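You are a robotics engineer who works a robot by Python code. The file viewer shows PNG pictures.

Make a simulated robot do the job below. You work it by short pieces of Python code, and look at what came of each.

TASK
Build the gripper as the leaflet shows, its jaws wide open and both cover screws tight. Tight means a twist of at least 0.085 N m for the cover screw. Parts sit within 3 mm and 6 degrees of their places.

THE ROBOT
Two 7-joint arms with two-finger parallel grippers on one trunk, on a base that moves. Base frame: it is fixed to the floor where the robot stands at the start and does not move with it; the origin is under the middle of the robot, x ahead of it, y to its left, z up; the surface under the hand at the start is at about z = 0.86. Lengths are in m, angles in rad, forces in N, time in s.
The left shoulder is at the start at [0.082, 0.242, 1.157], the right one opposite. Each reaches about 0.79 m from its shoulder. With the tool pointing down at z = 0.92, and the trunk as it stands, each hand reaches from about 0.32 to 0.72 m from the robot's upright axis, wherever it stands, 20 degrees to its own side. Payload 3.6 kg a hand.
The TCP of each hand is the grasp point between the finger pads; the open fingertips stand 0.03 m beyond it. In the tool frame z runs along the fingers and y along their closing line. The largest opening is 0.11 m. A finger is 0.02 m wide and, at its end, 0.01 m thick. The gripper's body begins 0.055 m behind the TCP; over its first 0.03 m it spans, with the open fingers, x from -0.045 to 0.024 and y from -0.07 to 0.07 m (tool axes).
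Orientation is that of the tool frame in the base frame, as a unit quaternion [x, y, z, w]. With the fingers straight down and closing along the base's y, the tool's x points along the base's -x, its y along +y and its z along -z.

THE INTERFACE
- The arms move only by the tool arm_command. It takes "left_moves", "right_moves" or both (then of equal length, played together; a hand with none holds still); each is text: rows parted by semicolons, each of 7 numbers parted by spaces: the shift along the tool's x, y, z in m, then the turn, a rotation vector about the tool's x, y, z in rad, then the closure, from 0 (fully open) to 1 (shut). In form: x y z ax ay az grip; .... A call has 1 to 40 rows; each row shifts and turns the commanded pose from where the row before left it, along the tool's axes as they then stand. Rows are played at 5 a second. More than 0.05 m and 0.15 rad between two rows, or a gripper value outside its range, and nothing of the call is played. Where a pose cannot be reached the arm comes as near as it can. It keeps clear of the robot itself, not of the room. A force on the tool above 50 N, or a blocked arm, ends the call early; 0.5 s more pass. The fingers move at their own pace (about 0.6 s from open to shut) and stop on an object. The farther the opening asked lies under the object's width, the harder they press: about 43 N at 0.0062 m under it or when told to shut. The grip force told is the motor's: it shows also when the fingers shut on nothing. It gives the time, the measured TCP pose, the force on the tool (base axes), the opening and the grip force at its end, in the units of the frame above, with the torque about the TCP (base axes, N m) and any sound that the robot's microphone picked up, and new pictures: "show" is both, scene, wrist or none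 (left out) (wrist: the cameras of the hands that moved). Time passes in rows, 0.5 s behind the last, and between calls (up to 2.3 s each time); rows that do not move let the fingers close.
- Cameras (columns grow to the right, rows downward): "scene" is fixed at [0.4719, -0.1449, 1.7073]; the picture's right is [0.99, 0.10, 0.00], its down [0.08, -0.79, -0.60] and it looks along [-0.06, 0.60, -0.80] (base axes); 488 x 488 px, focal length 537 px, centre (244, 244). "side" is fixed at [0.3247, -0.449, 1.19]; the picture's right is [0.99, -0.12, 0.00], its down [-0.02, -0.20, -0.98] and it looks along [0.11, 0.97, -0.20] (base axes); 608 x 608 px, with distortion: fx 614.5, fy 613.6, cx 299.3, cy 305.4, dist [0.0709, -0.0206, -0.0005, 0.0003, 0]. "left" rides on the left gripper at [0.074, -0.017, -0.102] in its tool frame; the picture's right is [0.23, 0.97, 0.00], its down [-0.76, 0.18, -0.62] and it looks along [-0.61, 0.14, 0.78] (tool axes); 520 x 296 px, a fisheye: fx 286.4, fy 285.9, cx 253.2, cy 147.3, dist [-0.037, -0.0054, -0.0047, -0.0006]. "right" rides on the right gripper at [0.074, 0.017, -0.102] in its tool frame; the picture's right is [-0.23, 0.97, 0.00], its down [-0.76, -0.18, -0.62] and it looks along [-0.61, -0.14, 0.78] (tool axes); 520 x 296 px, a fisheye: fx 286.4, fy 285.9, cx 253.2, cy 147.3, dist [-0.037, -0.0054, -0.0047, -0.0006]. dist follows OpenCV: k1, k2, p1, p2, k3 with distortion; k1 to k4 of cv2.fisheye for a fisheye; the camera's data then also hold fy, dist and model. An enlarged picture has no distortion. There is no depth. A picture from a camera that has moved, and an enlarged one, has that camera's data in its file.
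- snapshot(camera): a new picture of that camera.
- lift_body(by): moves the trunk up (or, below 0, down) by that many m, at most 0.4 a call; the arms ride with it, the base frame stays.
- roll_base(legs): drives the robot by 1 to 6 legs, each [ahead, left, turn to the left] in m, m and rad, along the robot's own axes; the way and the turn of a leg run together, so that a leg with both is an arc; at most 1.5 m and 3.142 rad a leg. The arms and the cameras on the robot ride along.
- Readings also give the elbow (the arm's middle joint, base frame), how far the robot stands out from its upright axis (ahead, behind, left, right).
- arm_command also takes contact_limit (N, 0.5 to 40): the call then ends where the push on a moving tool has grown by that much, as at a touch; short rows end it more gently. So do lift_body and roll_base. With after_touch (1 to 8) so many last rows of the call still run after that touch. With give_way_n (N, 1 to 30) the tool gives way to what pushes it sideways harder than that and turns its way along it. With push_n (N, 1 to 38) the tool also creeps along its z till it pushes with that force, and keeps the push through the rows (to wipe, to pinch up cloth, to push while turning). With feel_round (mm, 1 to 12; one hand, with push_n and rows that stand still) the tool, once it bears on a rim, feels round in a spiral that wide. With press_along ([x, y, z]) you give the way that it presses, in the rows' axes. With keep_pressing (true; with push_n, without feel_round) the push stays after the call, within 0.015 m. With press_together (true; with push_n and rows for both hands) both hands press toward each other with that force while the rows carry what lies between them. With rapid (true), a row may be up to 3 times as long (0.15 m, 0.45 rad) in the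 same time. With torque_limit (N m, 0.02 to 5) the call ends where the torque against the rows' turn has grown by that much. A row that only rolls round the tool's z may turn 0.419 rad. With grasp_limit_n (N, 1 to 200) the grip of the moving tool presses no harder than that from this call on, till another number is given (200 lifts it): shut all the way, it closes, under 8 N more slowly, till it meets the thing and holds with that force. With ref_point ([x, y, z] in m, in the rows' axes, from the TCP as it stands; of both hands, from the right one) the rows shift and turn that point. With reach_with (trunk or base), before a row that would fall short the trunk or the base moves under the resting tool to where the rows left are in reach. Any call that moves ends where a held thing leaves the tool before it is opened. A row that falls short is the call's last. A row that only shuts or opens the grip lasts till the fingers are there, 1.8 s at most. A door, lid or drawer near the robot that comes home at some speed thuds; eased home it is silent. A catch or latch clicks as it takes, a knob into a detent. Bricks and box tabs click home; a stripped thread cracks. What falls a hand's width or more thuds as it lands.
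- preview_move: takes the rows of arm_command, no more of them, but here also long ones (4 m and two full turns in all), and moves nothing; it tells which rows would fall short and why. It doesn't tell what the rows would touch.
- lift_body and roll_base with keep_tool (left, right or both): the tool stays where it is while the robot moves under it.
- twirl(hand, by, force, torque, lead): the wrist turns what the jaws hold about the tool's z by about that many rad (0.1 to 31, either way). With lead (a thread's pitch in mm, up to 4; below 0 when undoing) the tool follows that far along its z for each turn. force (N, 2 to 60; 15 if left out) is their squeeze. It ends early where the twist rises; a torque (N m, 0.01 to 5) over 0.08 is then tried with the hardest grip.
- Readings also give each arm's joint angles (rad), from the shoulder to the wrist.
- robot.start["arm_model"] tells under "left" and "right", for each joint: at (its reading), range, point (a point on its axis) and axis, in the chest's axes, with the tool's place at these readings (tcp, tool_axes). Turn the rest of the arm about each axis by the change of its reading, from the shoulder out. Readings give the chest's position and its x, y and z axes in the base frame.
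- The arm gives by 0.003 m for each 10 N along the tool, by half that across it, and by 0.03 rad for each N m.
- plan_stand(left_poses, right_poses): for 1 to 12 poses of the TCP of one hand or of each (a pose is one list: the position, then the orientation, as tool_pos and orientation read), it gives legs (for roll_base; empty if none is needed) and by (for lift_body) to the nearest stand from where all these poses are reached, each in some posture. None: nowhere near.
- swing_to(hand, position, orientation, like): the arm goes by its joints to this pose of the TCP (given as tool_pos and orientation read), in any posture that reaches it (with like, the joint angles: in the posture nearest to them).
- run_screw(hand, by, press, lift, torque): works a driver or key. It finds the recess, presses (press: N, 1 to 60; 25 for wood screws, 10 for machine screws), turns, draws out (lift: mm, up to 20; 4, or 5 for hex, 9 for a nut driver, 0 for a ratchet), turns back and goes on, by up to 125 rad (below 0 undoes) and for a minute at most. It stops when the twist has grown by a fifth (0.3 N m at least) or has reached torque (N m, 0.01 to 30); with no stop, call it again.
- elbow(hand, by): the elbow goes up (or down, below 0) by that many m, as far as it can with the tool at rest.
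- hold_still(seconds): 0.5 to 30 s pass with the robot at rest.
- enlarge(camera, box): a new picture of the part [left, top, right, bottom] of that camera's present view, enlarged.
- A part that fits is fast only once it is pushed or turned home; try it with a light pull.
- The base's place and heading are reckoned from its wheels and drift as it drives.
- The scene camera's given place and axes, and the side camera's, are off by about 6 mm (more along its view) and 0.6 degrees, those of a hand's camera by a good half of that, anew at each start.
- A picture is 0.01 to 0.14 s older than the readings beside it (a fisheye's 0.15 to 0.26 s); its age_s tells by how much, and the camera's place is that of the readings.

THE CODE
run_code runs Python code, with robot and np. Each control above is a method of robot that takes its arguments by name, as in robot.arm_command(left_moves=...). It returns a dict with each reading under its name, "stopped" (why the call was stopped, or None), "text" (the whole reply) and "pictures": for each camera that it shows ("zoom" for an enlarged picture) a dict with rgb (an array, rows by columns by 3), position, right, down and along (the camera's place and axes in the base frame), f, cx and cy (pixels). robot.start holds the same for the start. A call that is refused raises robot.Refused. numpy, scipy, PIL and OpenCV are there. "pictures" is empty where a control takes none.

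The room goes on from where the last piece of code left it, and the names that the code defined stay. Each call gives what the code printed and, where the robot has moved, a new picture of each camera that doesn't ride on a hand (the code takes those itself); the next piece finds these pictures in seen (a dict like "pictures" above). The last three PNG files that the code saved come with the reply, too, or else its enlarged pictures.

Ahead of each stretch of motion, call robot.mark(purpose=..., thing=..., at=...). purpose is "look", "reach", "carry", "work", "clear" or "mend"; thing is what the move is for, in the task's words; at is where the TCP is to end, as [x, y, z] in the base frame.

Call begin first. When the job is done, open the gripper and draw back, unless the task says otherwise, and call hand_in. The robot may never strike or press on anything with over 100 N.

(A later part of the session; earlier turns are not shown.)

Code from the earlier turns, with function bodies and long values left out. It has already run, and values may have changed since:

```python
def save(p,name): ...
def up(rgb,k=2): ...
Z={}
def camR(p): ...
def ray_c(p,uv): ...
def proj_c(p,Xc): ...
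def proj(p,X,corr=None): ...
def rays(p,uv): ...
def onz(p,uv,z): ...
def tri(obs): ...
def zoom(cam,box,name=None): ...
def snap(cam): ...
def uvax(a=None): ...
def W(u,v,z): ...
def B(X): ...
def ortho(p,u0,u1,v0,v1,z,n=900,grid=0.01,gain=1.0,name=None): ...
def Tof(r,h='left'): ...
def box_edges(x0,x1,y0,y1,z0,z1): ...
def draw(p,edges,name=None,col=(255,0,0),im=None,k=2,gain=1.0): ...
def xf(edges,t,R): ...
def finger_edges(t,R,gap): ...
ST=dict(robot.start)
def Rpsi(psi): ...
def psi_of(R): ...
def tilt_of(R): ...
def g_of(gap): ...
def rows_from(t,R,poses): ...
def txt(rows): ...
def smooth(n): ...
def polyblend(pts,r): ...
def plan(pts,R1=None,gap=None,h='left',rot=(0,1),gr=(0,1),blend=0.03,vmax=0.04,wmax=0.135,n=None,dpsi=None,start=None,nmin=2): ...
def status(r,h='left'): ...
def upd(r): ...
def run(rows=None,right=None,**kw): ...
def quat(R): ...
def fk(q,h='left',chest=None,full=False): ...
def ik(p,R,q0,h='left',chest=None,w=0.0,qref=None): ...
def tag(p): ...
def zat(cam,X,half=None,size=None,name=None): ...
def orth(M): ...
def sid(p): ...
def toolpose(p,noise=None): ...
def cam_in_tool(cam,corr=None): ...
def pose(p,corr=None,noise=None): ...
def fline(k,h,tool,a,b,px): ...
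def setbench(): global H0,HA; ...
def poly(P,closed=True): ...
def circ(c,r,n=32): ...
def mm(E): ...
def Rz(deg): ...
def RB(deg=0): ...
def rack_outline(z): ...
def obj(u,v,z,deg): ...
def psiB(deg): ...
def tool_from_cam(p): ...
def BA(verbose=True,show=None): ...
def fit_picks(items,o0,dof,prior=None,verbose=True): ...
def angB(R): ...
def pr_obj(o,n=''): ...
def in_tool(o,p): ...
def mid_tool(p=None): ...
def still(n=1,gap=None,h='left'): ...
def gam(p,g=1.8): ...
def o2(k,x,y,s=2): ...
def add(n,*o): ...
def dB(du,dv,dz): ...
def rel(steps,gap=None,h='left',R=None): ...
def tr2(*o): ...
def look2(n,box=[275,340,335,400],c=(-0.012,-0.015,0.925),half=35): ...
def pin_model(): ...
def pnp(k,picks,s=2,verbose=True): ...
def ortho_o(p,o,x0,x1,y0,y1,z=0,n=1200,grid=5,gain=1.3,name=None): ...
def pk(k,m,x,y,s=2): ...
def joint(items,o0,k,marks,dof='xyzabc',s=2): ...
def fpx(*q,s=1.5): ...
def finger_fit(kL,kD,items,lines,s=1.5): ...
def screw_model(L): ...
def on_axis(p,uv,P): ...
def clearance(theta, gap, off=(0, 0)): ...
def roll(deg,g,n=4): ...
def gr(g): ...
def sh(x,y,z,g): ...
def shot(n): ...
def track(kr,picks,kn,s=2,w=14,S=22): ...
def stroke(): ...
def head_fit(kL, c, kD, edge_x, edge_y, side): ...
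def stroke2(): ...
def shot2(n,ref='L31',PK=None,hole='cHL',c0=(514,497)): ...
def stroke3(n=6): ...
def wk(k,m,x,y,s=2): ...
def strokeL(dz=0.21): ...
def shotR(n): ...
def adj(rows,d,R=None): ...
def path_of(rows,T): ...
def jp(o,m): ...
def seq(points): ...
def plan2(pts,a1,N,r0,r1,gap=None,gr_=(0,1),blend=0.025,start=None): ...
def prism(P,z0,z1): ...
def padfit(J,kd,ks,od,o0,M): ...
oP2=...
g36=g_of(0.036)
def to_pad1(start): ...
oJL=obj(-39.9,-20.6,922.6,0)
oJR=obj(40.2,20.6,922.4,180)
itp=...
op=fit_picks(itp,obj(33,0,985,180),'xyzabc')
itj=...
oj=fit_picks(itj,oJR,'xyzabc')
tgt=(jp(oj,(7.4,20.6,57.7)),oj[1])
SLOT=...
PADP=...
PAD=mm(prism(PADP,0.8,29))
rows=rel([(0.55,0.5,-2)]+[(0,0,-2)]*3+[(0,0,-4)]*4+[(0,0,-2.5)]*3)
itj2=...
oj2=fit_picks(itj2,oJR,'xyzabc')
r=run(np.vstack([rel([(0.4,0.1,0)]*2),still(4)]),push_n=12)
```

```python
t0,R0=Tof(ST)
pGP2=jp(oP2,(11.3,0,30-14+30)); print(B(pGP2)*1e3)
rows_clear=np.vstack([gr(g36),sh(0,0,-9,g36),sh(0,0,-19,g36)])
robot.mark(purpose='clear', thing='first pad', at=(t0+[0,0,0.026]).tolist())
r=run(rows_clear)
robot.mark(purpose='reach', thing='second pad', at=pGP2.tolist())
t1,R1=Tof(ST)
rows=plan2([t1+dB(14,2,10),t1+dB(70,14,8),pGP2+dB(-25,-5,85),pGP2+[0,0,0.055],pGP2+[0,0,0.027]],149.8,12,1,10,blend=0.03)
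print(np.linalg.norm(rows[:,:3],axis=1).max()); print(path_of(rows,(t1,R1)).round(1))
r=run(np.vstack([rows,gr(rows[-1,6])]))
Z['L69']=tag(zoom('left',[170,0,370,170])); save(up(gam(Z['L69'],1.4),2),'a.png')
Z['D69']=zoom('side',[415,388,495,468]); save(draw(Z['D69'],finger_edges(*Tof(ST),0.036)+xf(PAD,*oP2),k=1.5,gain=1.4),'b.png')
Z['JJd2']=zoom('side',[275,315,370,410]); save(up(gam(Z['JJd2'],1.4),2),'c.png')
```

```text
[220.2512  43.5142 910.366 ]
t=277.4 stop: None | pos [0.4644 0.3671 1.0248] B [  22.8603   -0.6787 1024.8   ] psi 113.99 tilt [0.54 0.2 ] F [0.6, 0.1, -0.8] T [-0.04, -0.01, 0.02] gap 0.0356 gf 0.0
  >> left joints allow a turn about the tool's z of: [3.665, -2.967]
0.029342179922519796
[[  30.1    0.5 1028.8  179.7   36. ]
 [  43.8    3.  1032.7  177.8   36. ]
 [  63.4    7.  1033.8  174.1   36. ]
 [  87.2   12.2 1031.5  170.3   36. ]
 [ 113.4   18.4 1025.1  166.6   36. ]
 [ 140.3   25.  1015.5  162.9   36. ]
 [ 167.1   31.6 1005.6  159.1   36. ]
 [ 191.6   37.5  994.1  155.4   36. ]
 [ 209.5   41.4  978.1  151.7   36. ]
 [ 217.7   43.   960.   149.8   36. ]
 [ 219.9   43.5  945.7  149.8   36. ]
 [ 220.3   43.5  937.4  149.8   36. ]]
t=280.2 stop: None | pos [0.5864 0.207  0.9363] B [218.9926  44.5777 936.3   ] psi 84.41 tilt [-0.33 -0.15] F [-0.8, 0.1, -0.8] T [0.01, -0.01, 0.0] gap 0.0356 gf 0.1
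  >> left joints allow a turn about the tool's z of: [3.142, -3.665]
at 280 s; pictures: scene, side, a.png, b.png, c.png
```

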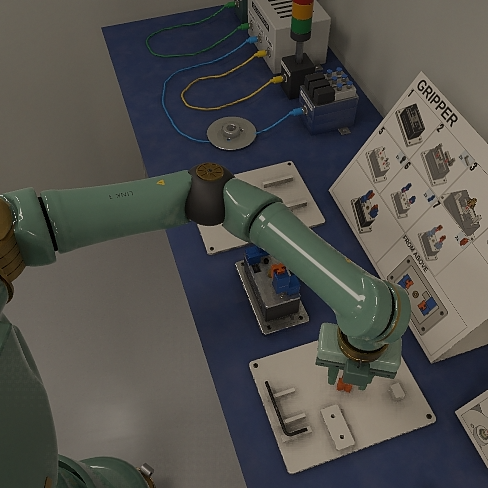

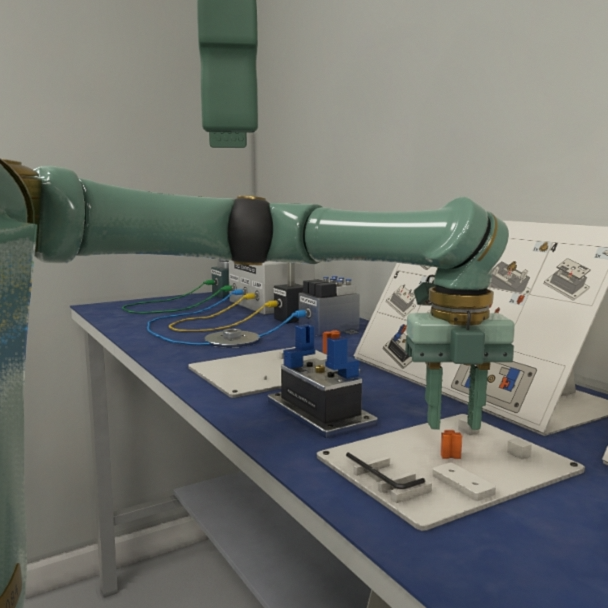

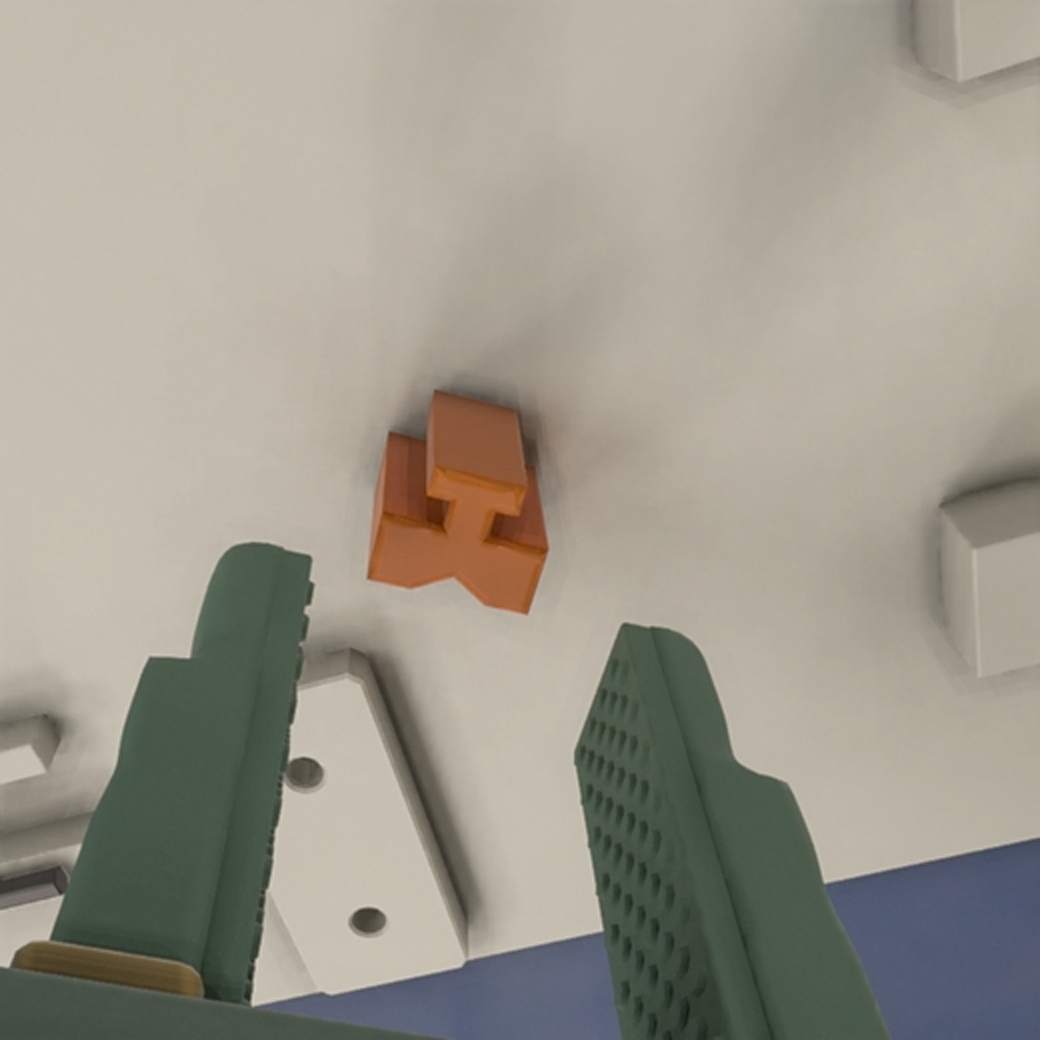

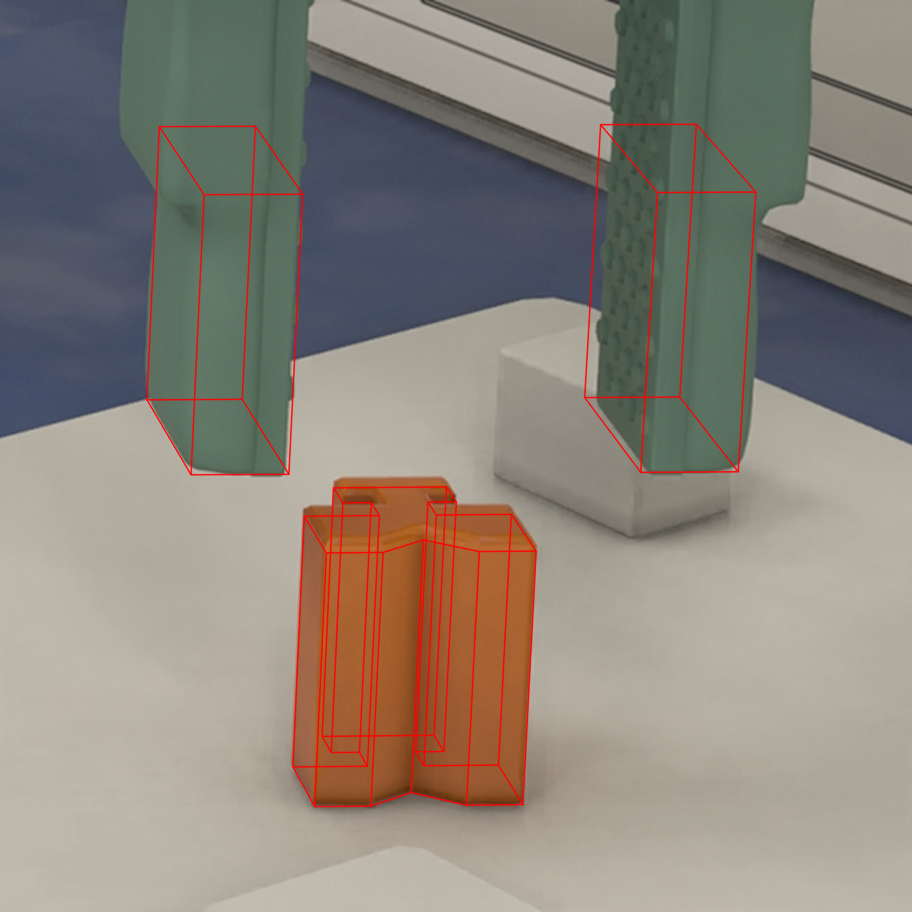

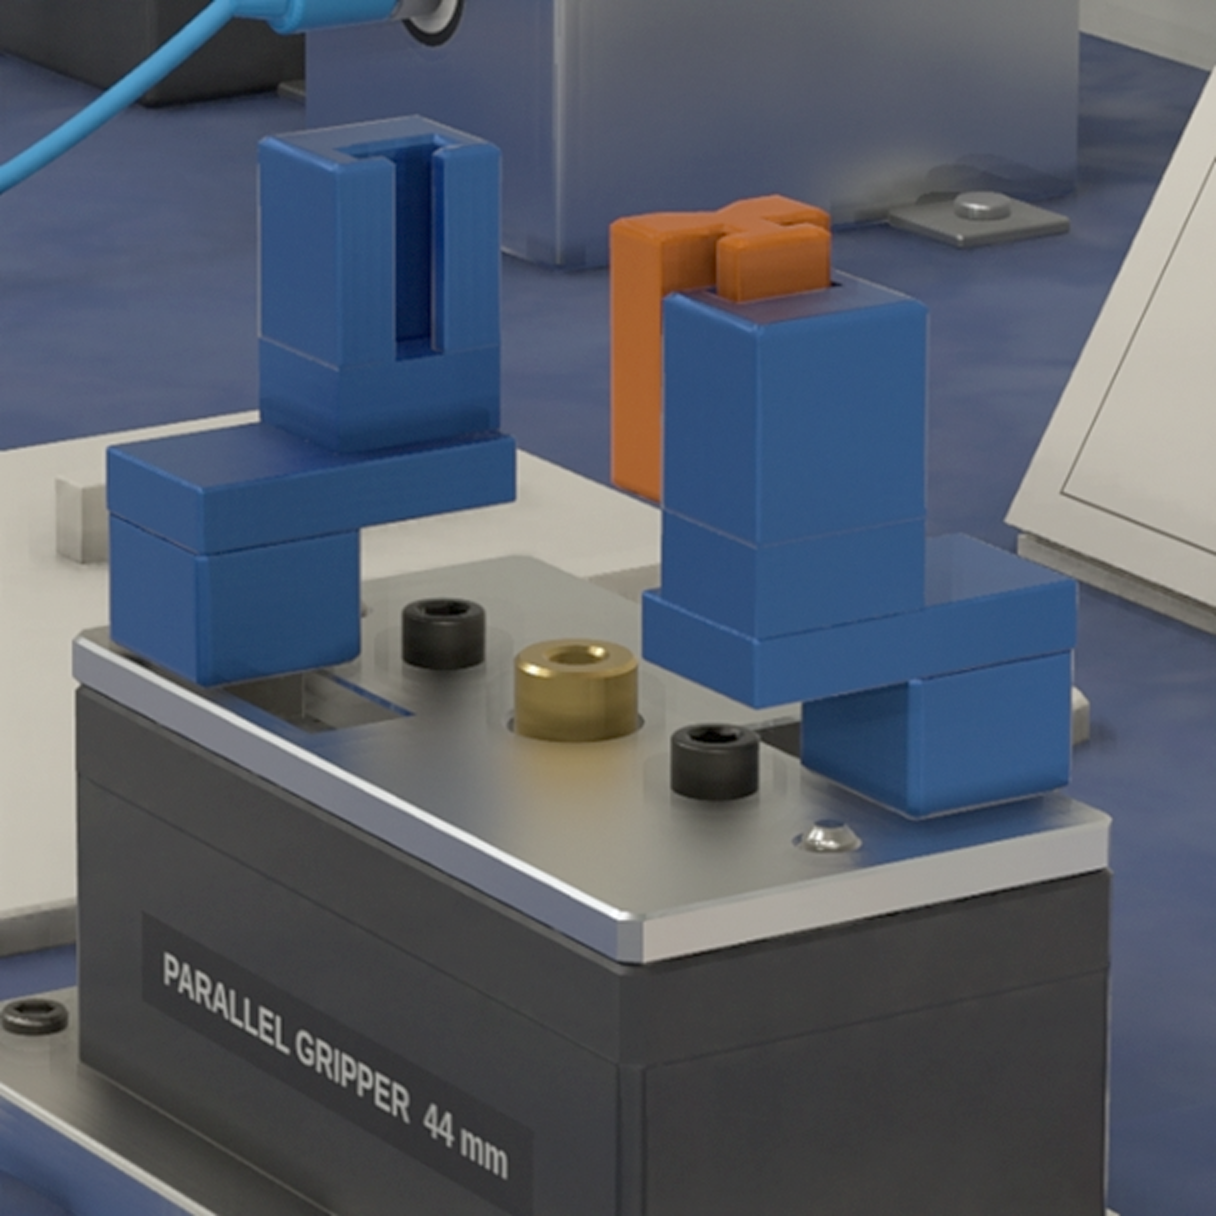

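```python
pk69=[(jp(oP2,(9.5,-10.9,30)),367,578),(jp(oP2,(9.5,10.9,30)),528,614),(jp(oP2,(0,10.9,29.5)),549,548),(jp(oP2,(0,-10.9,29.5)),381,514),(jp(oP2,(-7.4,-6,29.3)),436,467),(jp(oP2,(-7.4,6,29.3)),527,487),(jp(oP2,(-7.4,-6,1)),435,391),(jp(oP2,(-7.4,6,1)),517,409),(jp(oP2,(0,-10.9,1)),389,432)]
T=pnp('L69',pk69); pr_obj(T,'tool'); pt=in_tool(oP2,Z['L69'])[0]*1e3; print('pad in tool',pt)
# slide the estimate along the camera ray to the height that the side camera shows
Rc,tc=pose(Z['L69']); ray=jp(oP2,(0,0,30))-tc; ray/=-ray[2]
tt=T[0]-ray*(0.9367-T[0][2]); print('tool at side height',B(tt)*1e3,' shift',(B(pGP2)-B(tt))*1e3)
save(draw(Z['D69'],finger_edges(tt,T[1],0.0356),k=1.5,gain=1.4),'a.png')
```

```text
pnp res [ 0.5  1.5 -0.1  1.  -0.3  0.8  1.3 -0.9 -0.5 -1.1  0.5 -0.2 -0.5 -0.8 -0.7  0.1 -0.  -0. ] true-TCP [ 0.05 -0.34  3.2 ] [-0.05 -0.01 -0.01]
tool B [219.32  44.49 939.5 ] ang 150.08 tilt [ 0.05 -0.38]
pad in tool [10.3097  0.0694 75.0986]
tool at side height [220.5422  44.2189 936.7   ]  shift [ -0.291   -0.7047 -26.334 ]
at 280 s; pictures: a.png
```

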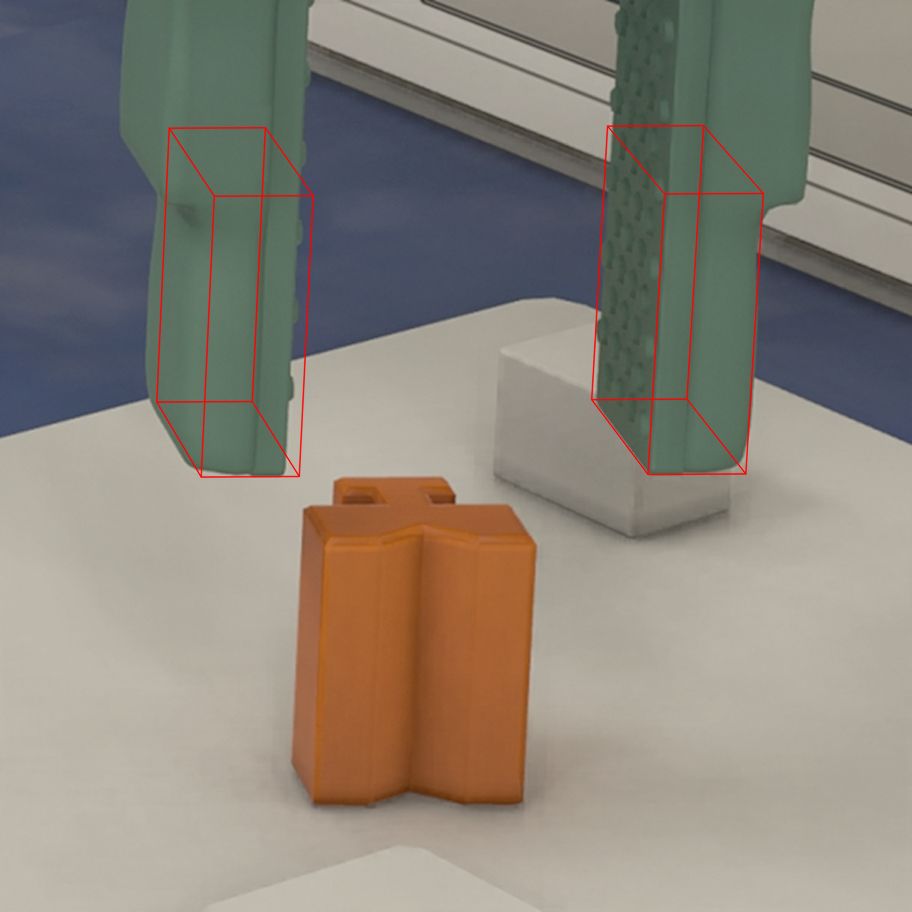

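```python
rows=rel([(0.4,-0.6,-8),(0,0,-12),(0,0,-6.3),(0,0,0,0,0.016),(0,0,0)])
r=run(rows)
Z['L70']=tag(zoom('left',[190,30,330,170])); save(up(gam(Z['L70'],1.4),2),'a.png')
Z['D70']=zoom('side',[423,408,483,468]); save(draw(Z['D70'],xf(PAD,*oP2),k=1.5,gain=1.4,col=(0,255,255)),'b.png')
```

```text
t=282.0 stop: None | pos [0.587  0.2049 0.9096] B [221.1534  44.2598 909.6   ] psi 84.41 tilt [-0.33 -0.15] F [-0.9, 0.3, 0.5] T [0.01, -0.03, 0.0] gap 0.0207 gf 33.4
  >> left joints allow a turn about the tool's z of: [2.793, -3.665]
at 282 s; pictures: scene, side, a.png, b.png
```

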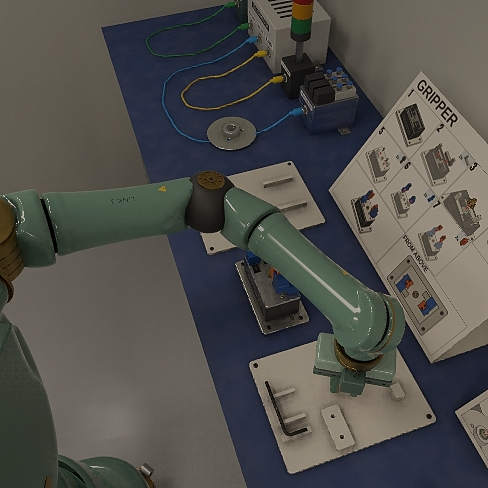

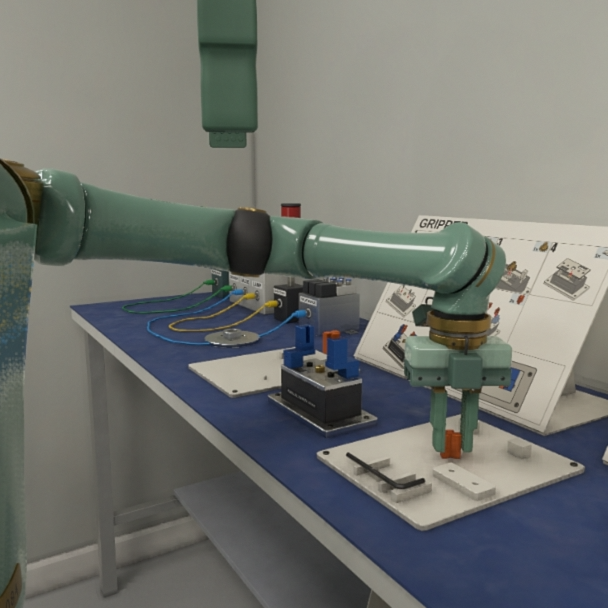

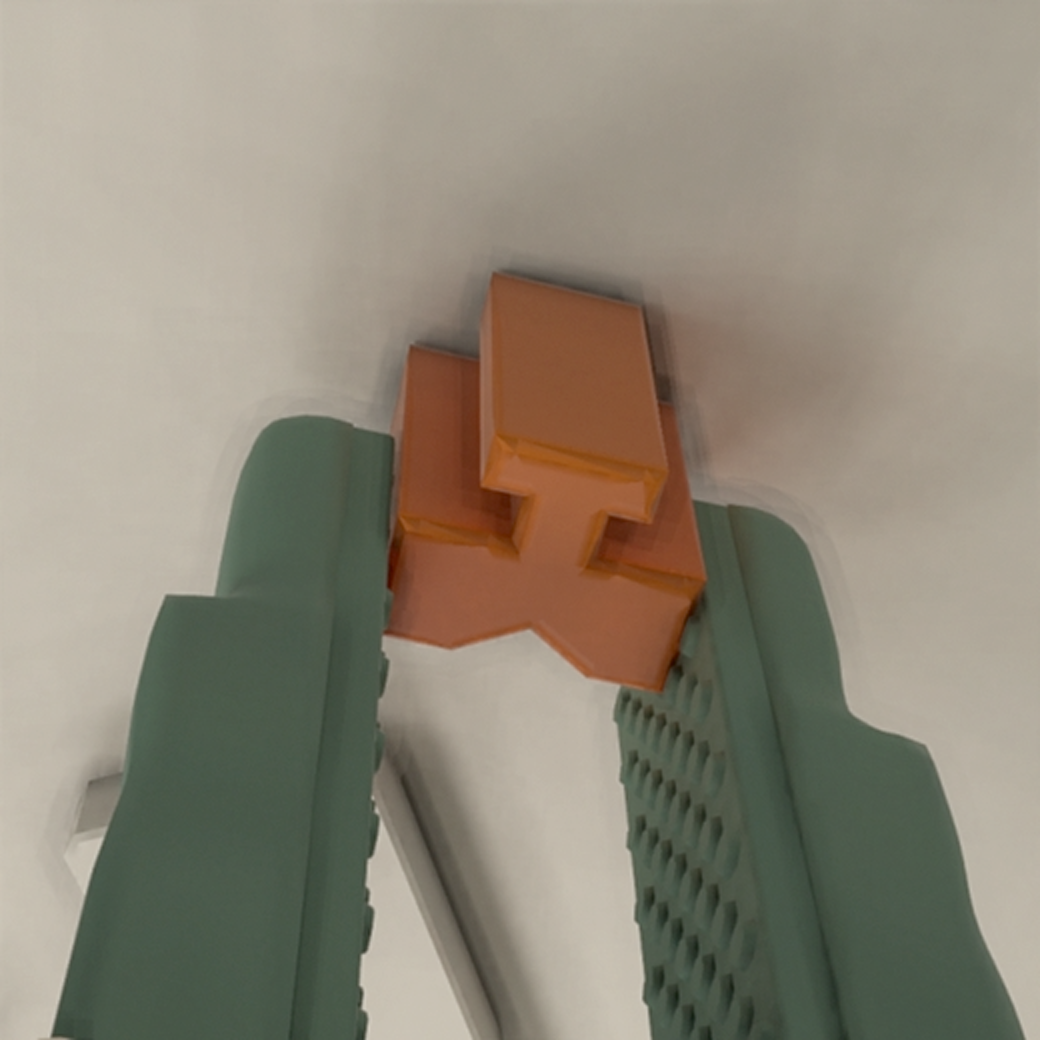

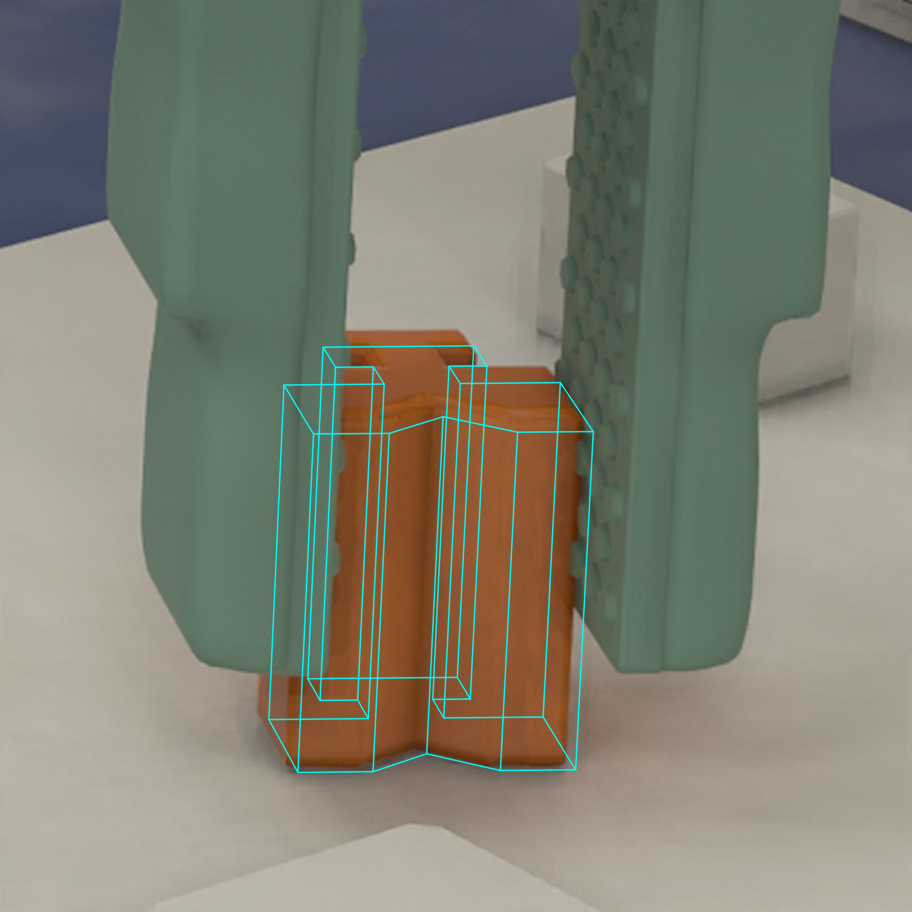

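```python
t0,R0=Tof(ST)
hov=W(-0.0325+0.0117,0.0,0.9855+0.0453)
rows=plan2([t0+[0,0,0.05],t0+dB(-70,-13,130),hov+dB(45,8,26),hov+dB(0,0,20),hov],180,14,2,11,blend=0.025)
print(np.linalg.norm(rows[:,:3],axis=1).max(),np.linalg.norm(rows[:,3:6],axis=1).max()); print(path_of(rows,(t0,R0)).round(1))
robot.mark(purpose='carry', thing='second pad', at=W(-0.0208,0,0.9565+0.0453).tolist())
r=run(np.vstack([rows,gr(rows[-1,6])]))
Z['L71']=tag(zoom('left',[190,20,330,160])); save(up(gam(Z['L71'],1.4),2),'a.png')
Z['D71']=zoom('side',[280,293,335,348]); save(up(gam(Z['D71'],1.4),2),'b.png')
Z['S71']=zat('scene',W(-0.034,0.0,0.988),half=16); save(up(gam(Z['S71'],1.8),2),'c.png')
```

```text
0.03463435022919865 0.065250276982603
[[ 221.2   44.3  918.9  150.1   16. ]
 [ 221.2   44.3  934.5  150.1   16. ]
 [ 217.9   43.7  955.5  152.    16. ]
 [ 204.9   41.2  978.2  155.7   16. ]
 [ 185.    37.5 1000.9  159.4   16. ]
 [ 163.1   33.5 1025.5  163.2   16. ]
 [ 133.4   28.  1041.7  166.9   16. ]
 [  99.7   21.8 1046.6  170.7   16. ]
 [  67.3   15.9 1051.   174.4   16. ]
 [  37.6   10.5 1054.7  178.1   16. ]
 [  11.6    5.8 1054.8  180.    16. ]
 [  -8.9    2.1 1050.9  180.    16. ]
 [ -19.3    0.3 1039.9  180.    16. ]
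 [ -20.8    0.  1030.8  180.    16. ]]
t=285.1 stop: None | pos [0.4456 0.4076 1.0326] B [ -21.7881   -1.1351 1032.6   ] psi 114.08 tilt [-0.03  0.16] F [-0.4, -0.4, 0.0] T [0.04, -0.03, -0.01] gap 0.0207 gf 33.5
  >> left joints allow a turn about the tool's z of: [3.665, -2.967]
at 285 s; pictures: scene, side, a.png, b.png, c.png
```

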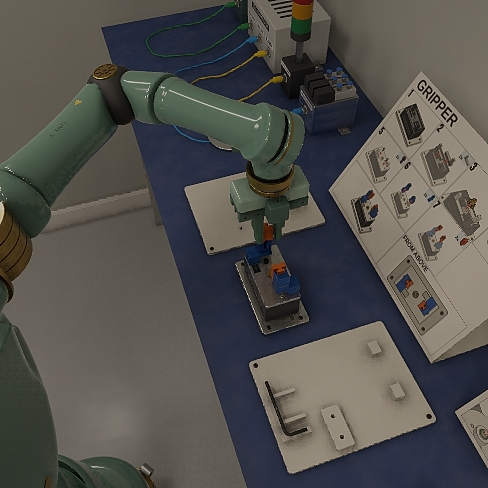

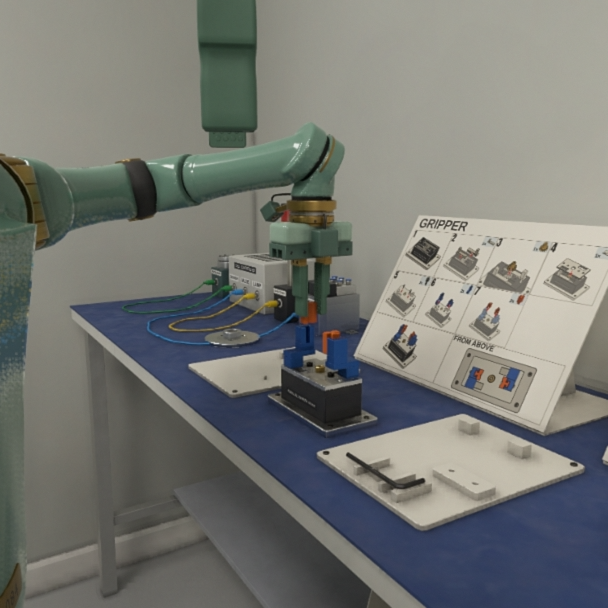

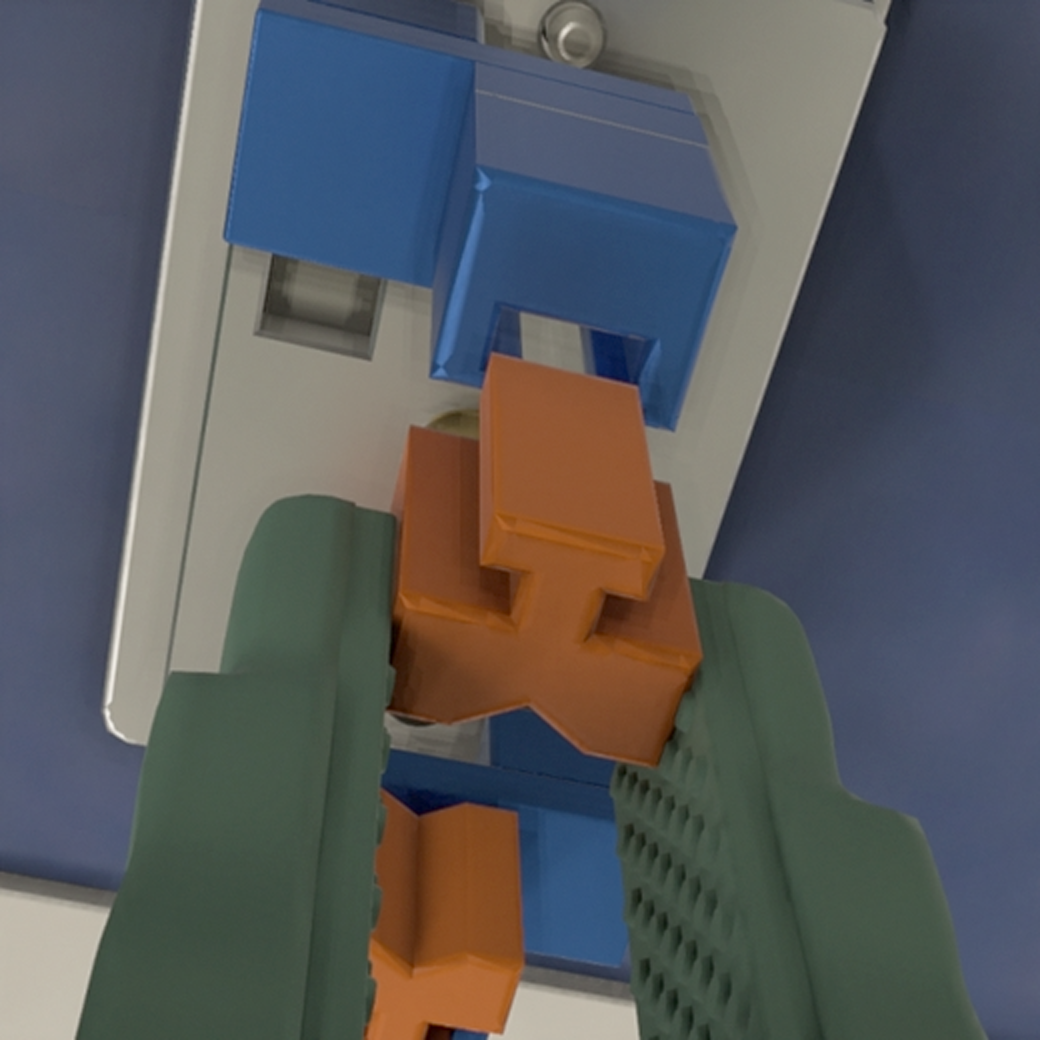

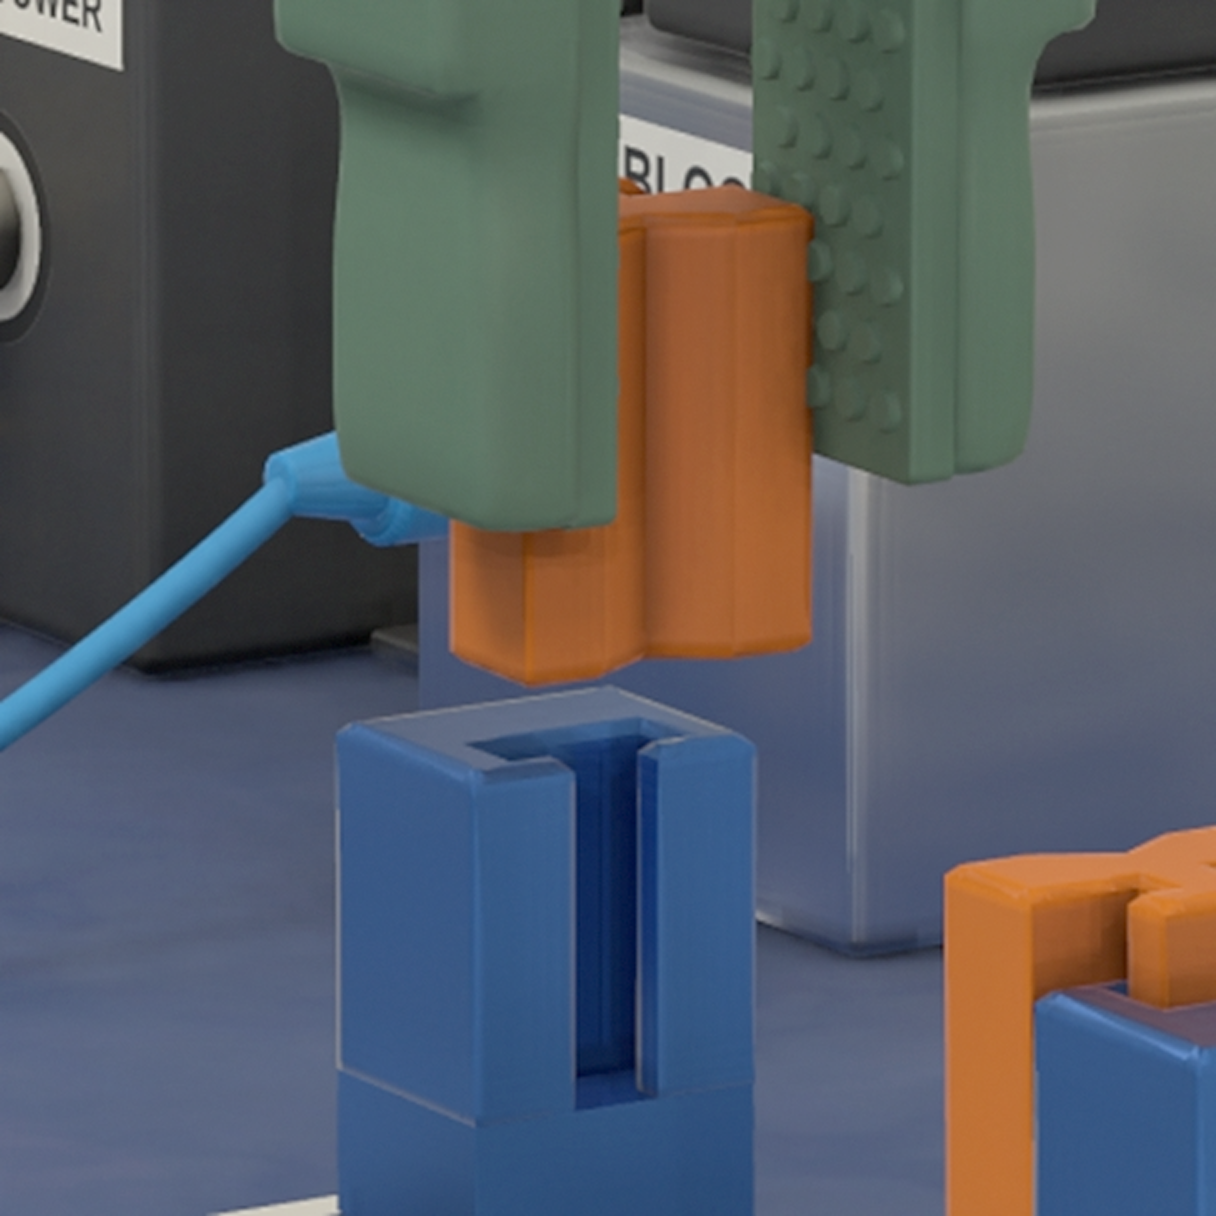

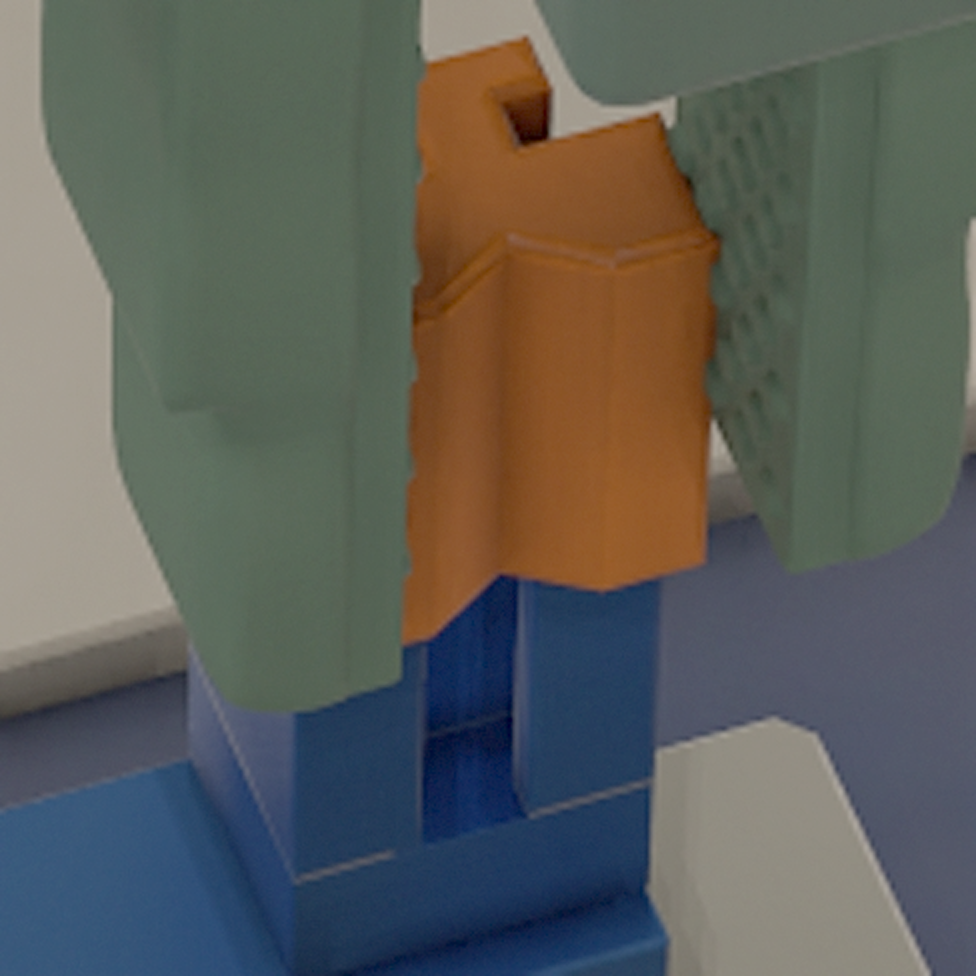

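```python
itj=[pk('D71',(-10.7,9.8,56.7),337,736),pk('D71',(7,9.8,56.7),476,783),pk('D71',(7,31.4,56.7),756,746),pk('D71',(-10.7,9.8,34),339,1069),pk('D71',(7,9.8,34),476,1124),pk('D71',(7,31.4,34),753,1082),pk('S71',(7,9.8,34),294,881),pk('S71',(7,31.4,34),653,781),pk('S71',(10.7,31.4,23.7),667,940)]
ojl=fit_picks(itj,oJL,'xyz'); pr_obj(ojl,'jaw')
itp=[pk('D71',(0,-10.9,0.8),452,652),pk('D71',(9.5,-10.9,0.8),528,680),pk('D71',(9.5,10.9,0.8),812,640),pk('D71',(9.5,10.9,29),813,217),pk('D71',(9.5,5,0.8),734,652),pk('D71',(6.4,0,0.8),644,652),
     pk('S71',(9.5,10.9,0.8),705,565),pk('S71',(9.5,5,0.8),606,592),pk('S71',(6.4,0,0.8),500,574),pk('S71',(9.5,-5,0.8),428,638),pk('S71',(9.5,10.9,29),719,244),pk('S71',(0,10.9,29.3),659,114),pk('S71',(-7.4,6,29.3),528,37),pk('S71',(-3.4,6,29),551,88)]
op=fit_picks(itp,obj(-32.5,0,985,0),'xyzabc'); pr_obj(op,'pad (fixed cams)')
itw=[pk('L71',(-7.4,-6,0.8),492,353),pk('L71',(-7.4,6,0.8),638,385),pk('L71',(0,-10.9,0.8),411,426),pk('L71',(0,10.9,0.8),670,484),pk('L71',(-7.4,-6,29),498,515),pk('L71',(-7.4,6,29),666,549),pk('L71',(0,-10.9,29),398,592),pk('L71',(0,10.9,29),702,659)]
marks=[(jp(ojl,m),a,b) for m,a,b in [((-10.7,9.8,56.7),476,165),((-10.7,31.4,56.7),737,226),((7,31.4,56.7),675,432),((7,9.8,56.7),430,377),((-10.7,9.8,34),476,90),((-10.7,31.4,34),709,147),((10.7,-10.7,23.7),224,240),((-10.7,-10.7,23.7),256,9)]]
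op2,T=joint(itp+itw,op,'L71',marks); pr_obj(op2,'pad (all)'); pr_obj(T,'tool')
tgt=jp(ojl,(7.4,20.6,57.7)); print('shift',(B(tgt)-B(op[0]))*1e3,(B(tgt)-B(op2[0]))*1e3)
save(draw(Z['L71'],xf(PAD,*op2)+xf(SLOT,*ojl),gain=1.4,col=(0,255,255)),'a.png')
```

```text
res [ 0.8  0.2 -0.2  3.1 -1.9  1.6  0.5 -2.2  0.2 -0.8 -0.7 -1.7  1.3 -0.  -1.   0.9  0.5 -0.5]
jaw B [-39.81 -20.74 922.55] ang 0.00 tilt [0. 0.]
res [ 0.6 -0.  -0.1 -0.1 -0.5 -0.  -1.1  1.8  0.5 -0.7  0.7 -0.6 -0.9  0.2 -1.4  0.1 -0.3 -0.3  2.6 -0.  -0.3 -0.2 -0.1 -0.8  0.1 -0.5  0.9  2.4]
pad (fixed cams) B [-32.96  -1.59 987.9 ] ang 359.53 tilt [-0.09 -0.15]
res [ 1.1 -1.8  0.3 -1.4 -0.  -1.7 -0.3  0.3  1.  -2.3  1.2 -2.3 -0.6  0.2 -1.2  0.2 -0.1 -0.2  2.7  0.3 -0.1  1.5  0.1  0.4  0.3  0.4  1.1  3.5 -0.6 -1.5  0.2
 -0.3 -0.8 -1.   0.1 -0.5 -2.2 -2.4  0.1 -0.3  0.2 -0.1  0.  -1.1  0.9  2.   1.6  2.5  0.8  1.9  0.2  2.4 -0.1  0.8  0.9  0.7 -1.8  0.7 -0.7 -0.5  0.2 -0.7
 -1.5 -1.7 -1.2 -0.2]
pad (all) B [-32.75  -1.65 988.22] ang 359.52 tilt [ 0.35 -0.33]
tool B [ -19.9    -1.37 1029.05] ang 179.75 tilt [0.07 0.06]
shift [ 0.5561  1.4498 -7.6476] [ 0.3467  1.5075 -7.9684]
at 285 s; pictures: a.png
```

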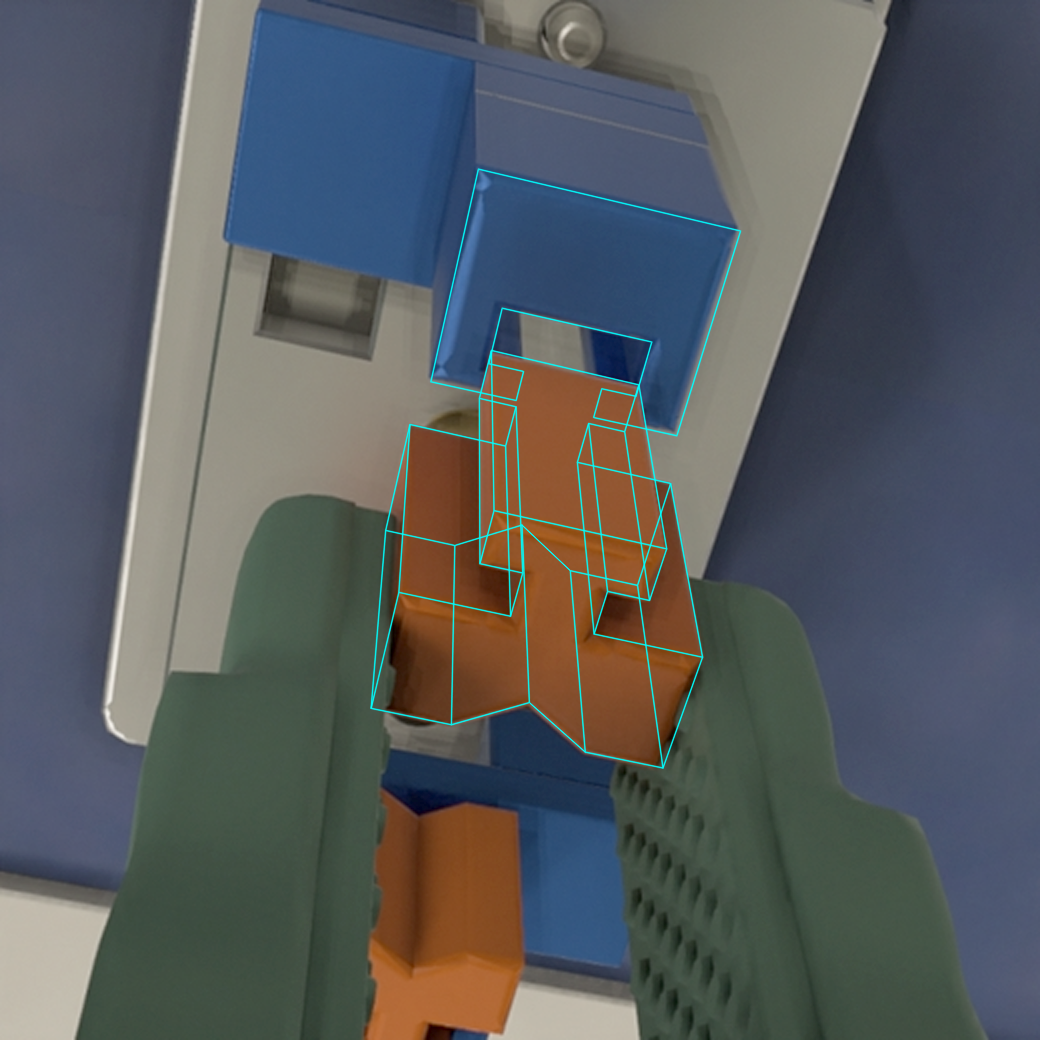

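```python
rows=rel([(0.3,1.45,-3,0.4)]+[(0,0,-2.3)]*3+[(0,0,-4.2)]*4+[(0,0,-2.5)]*4)
r=run(rows,contact_limit=8)
Z['D72']=zoom('side',[280,310,335,365]); save(draw(Z['D72'],xf(PAD,jp(ojl,(7.4,20.6,34)),ojl[1]),gain=1.4,col=(0,255,255)),'a.png')
Z['L72']=tag(zoom('left',[190,20,330,160])); save(up(gam(Z['L72'],1.4),1.6),'b.png')
```

```text
t=288.2 stop: stopped in row 12 (left hand): the force on the tool changed by as much as was asked; the commanded pose now lies on the row's line, as far along as the tool got | pos [0.4486 0.4086 0.9995] B [-21.4642   2.0106 999.5   ] psi 114.59 tilt [-0.03  0.16] F [-0.1, -0.2, 1.9] T [0.0, 0.01, 0.03] gap 0.0207 gf 33.7
  >> left joints allow a turn about the tool's z of: [3.142, -2.967] / stopped in row 12 (left hand): the force on the tool changed by as much as was asked; the commanded pose now lies on the row's line, as far along as the tool got
at 288 s; pictures: scene, side, a.png, b.png
```

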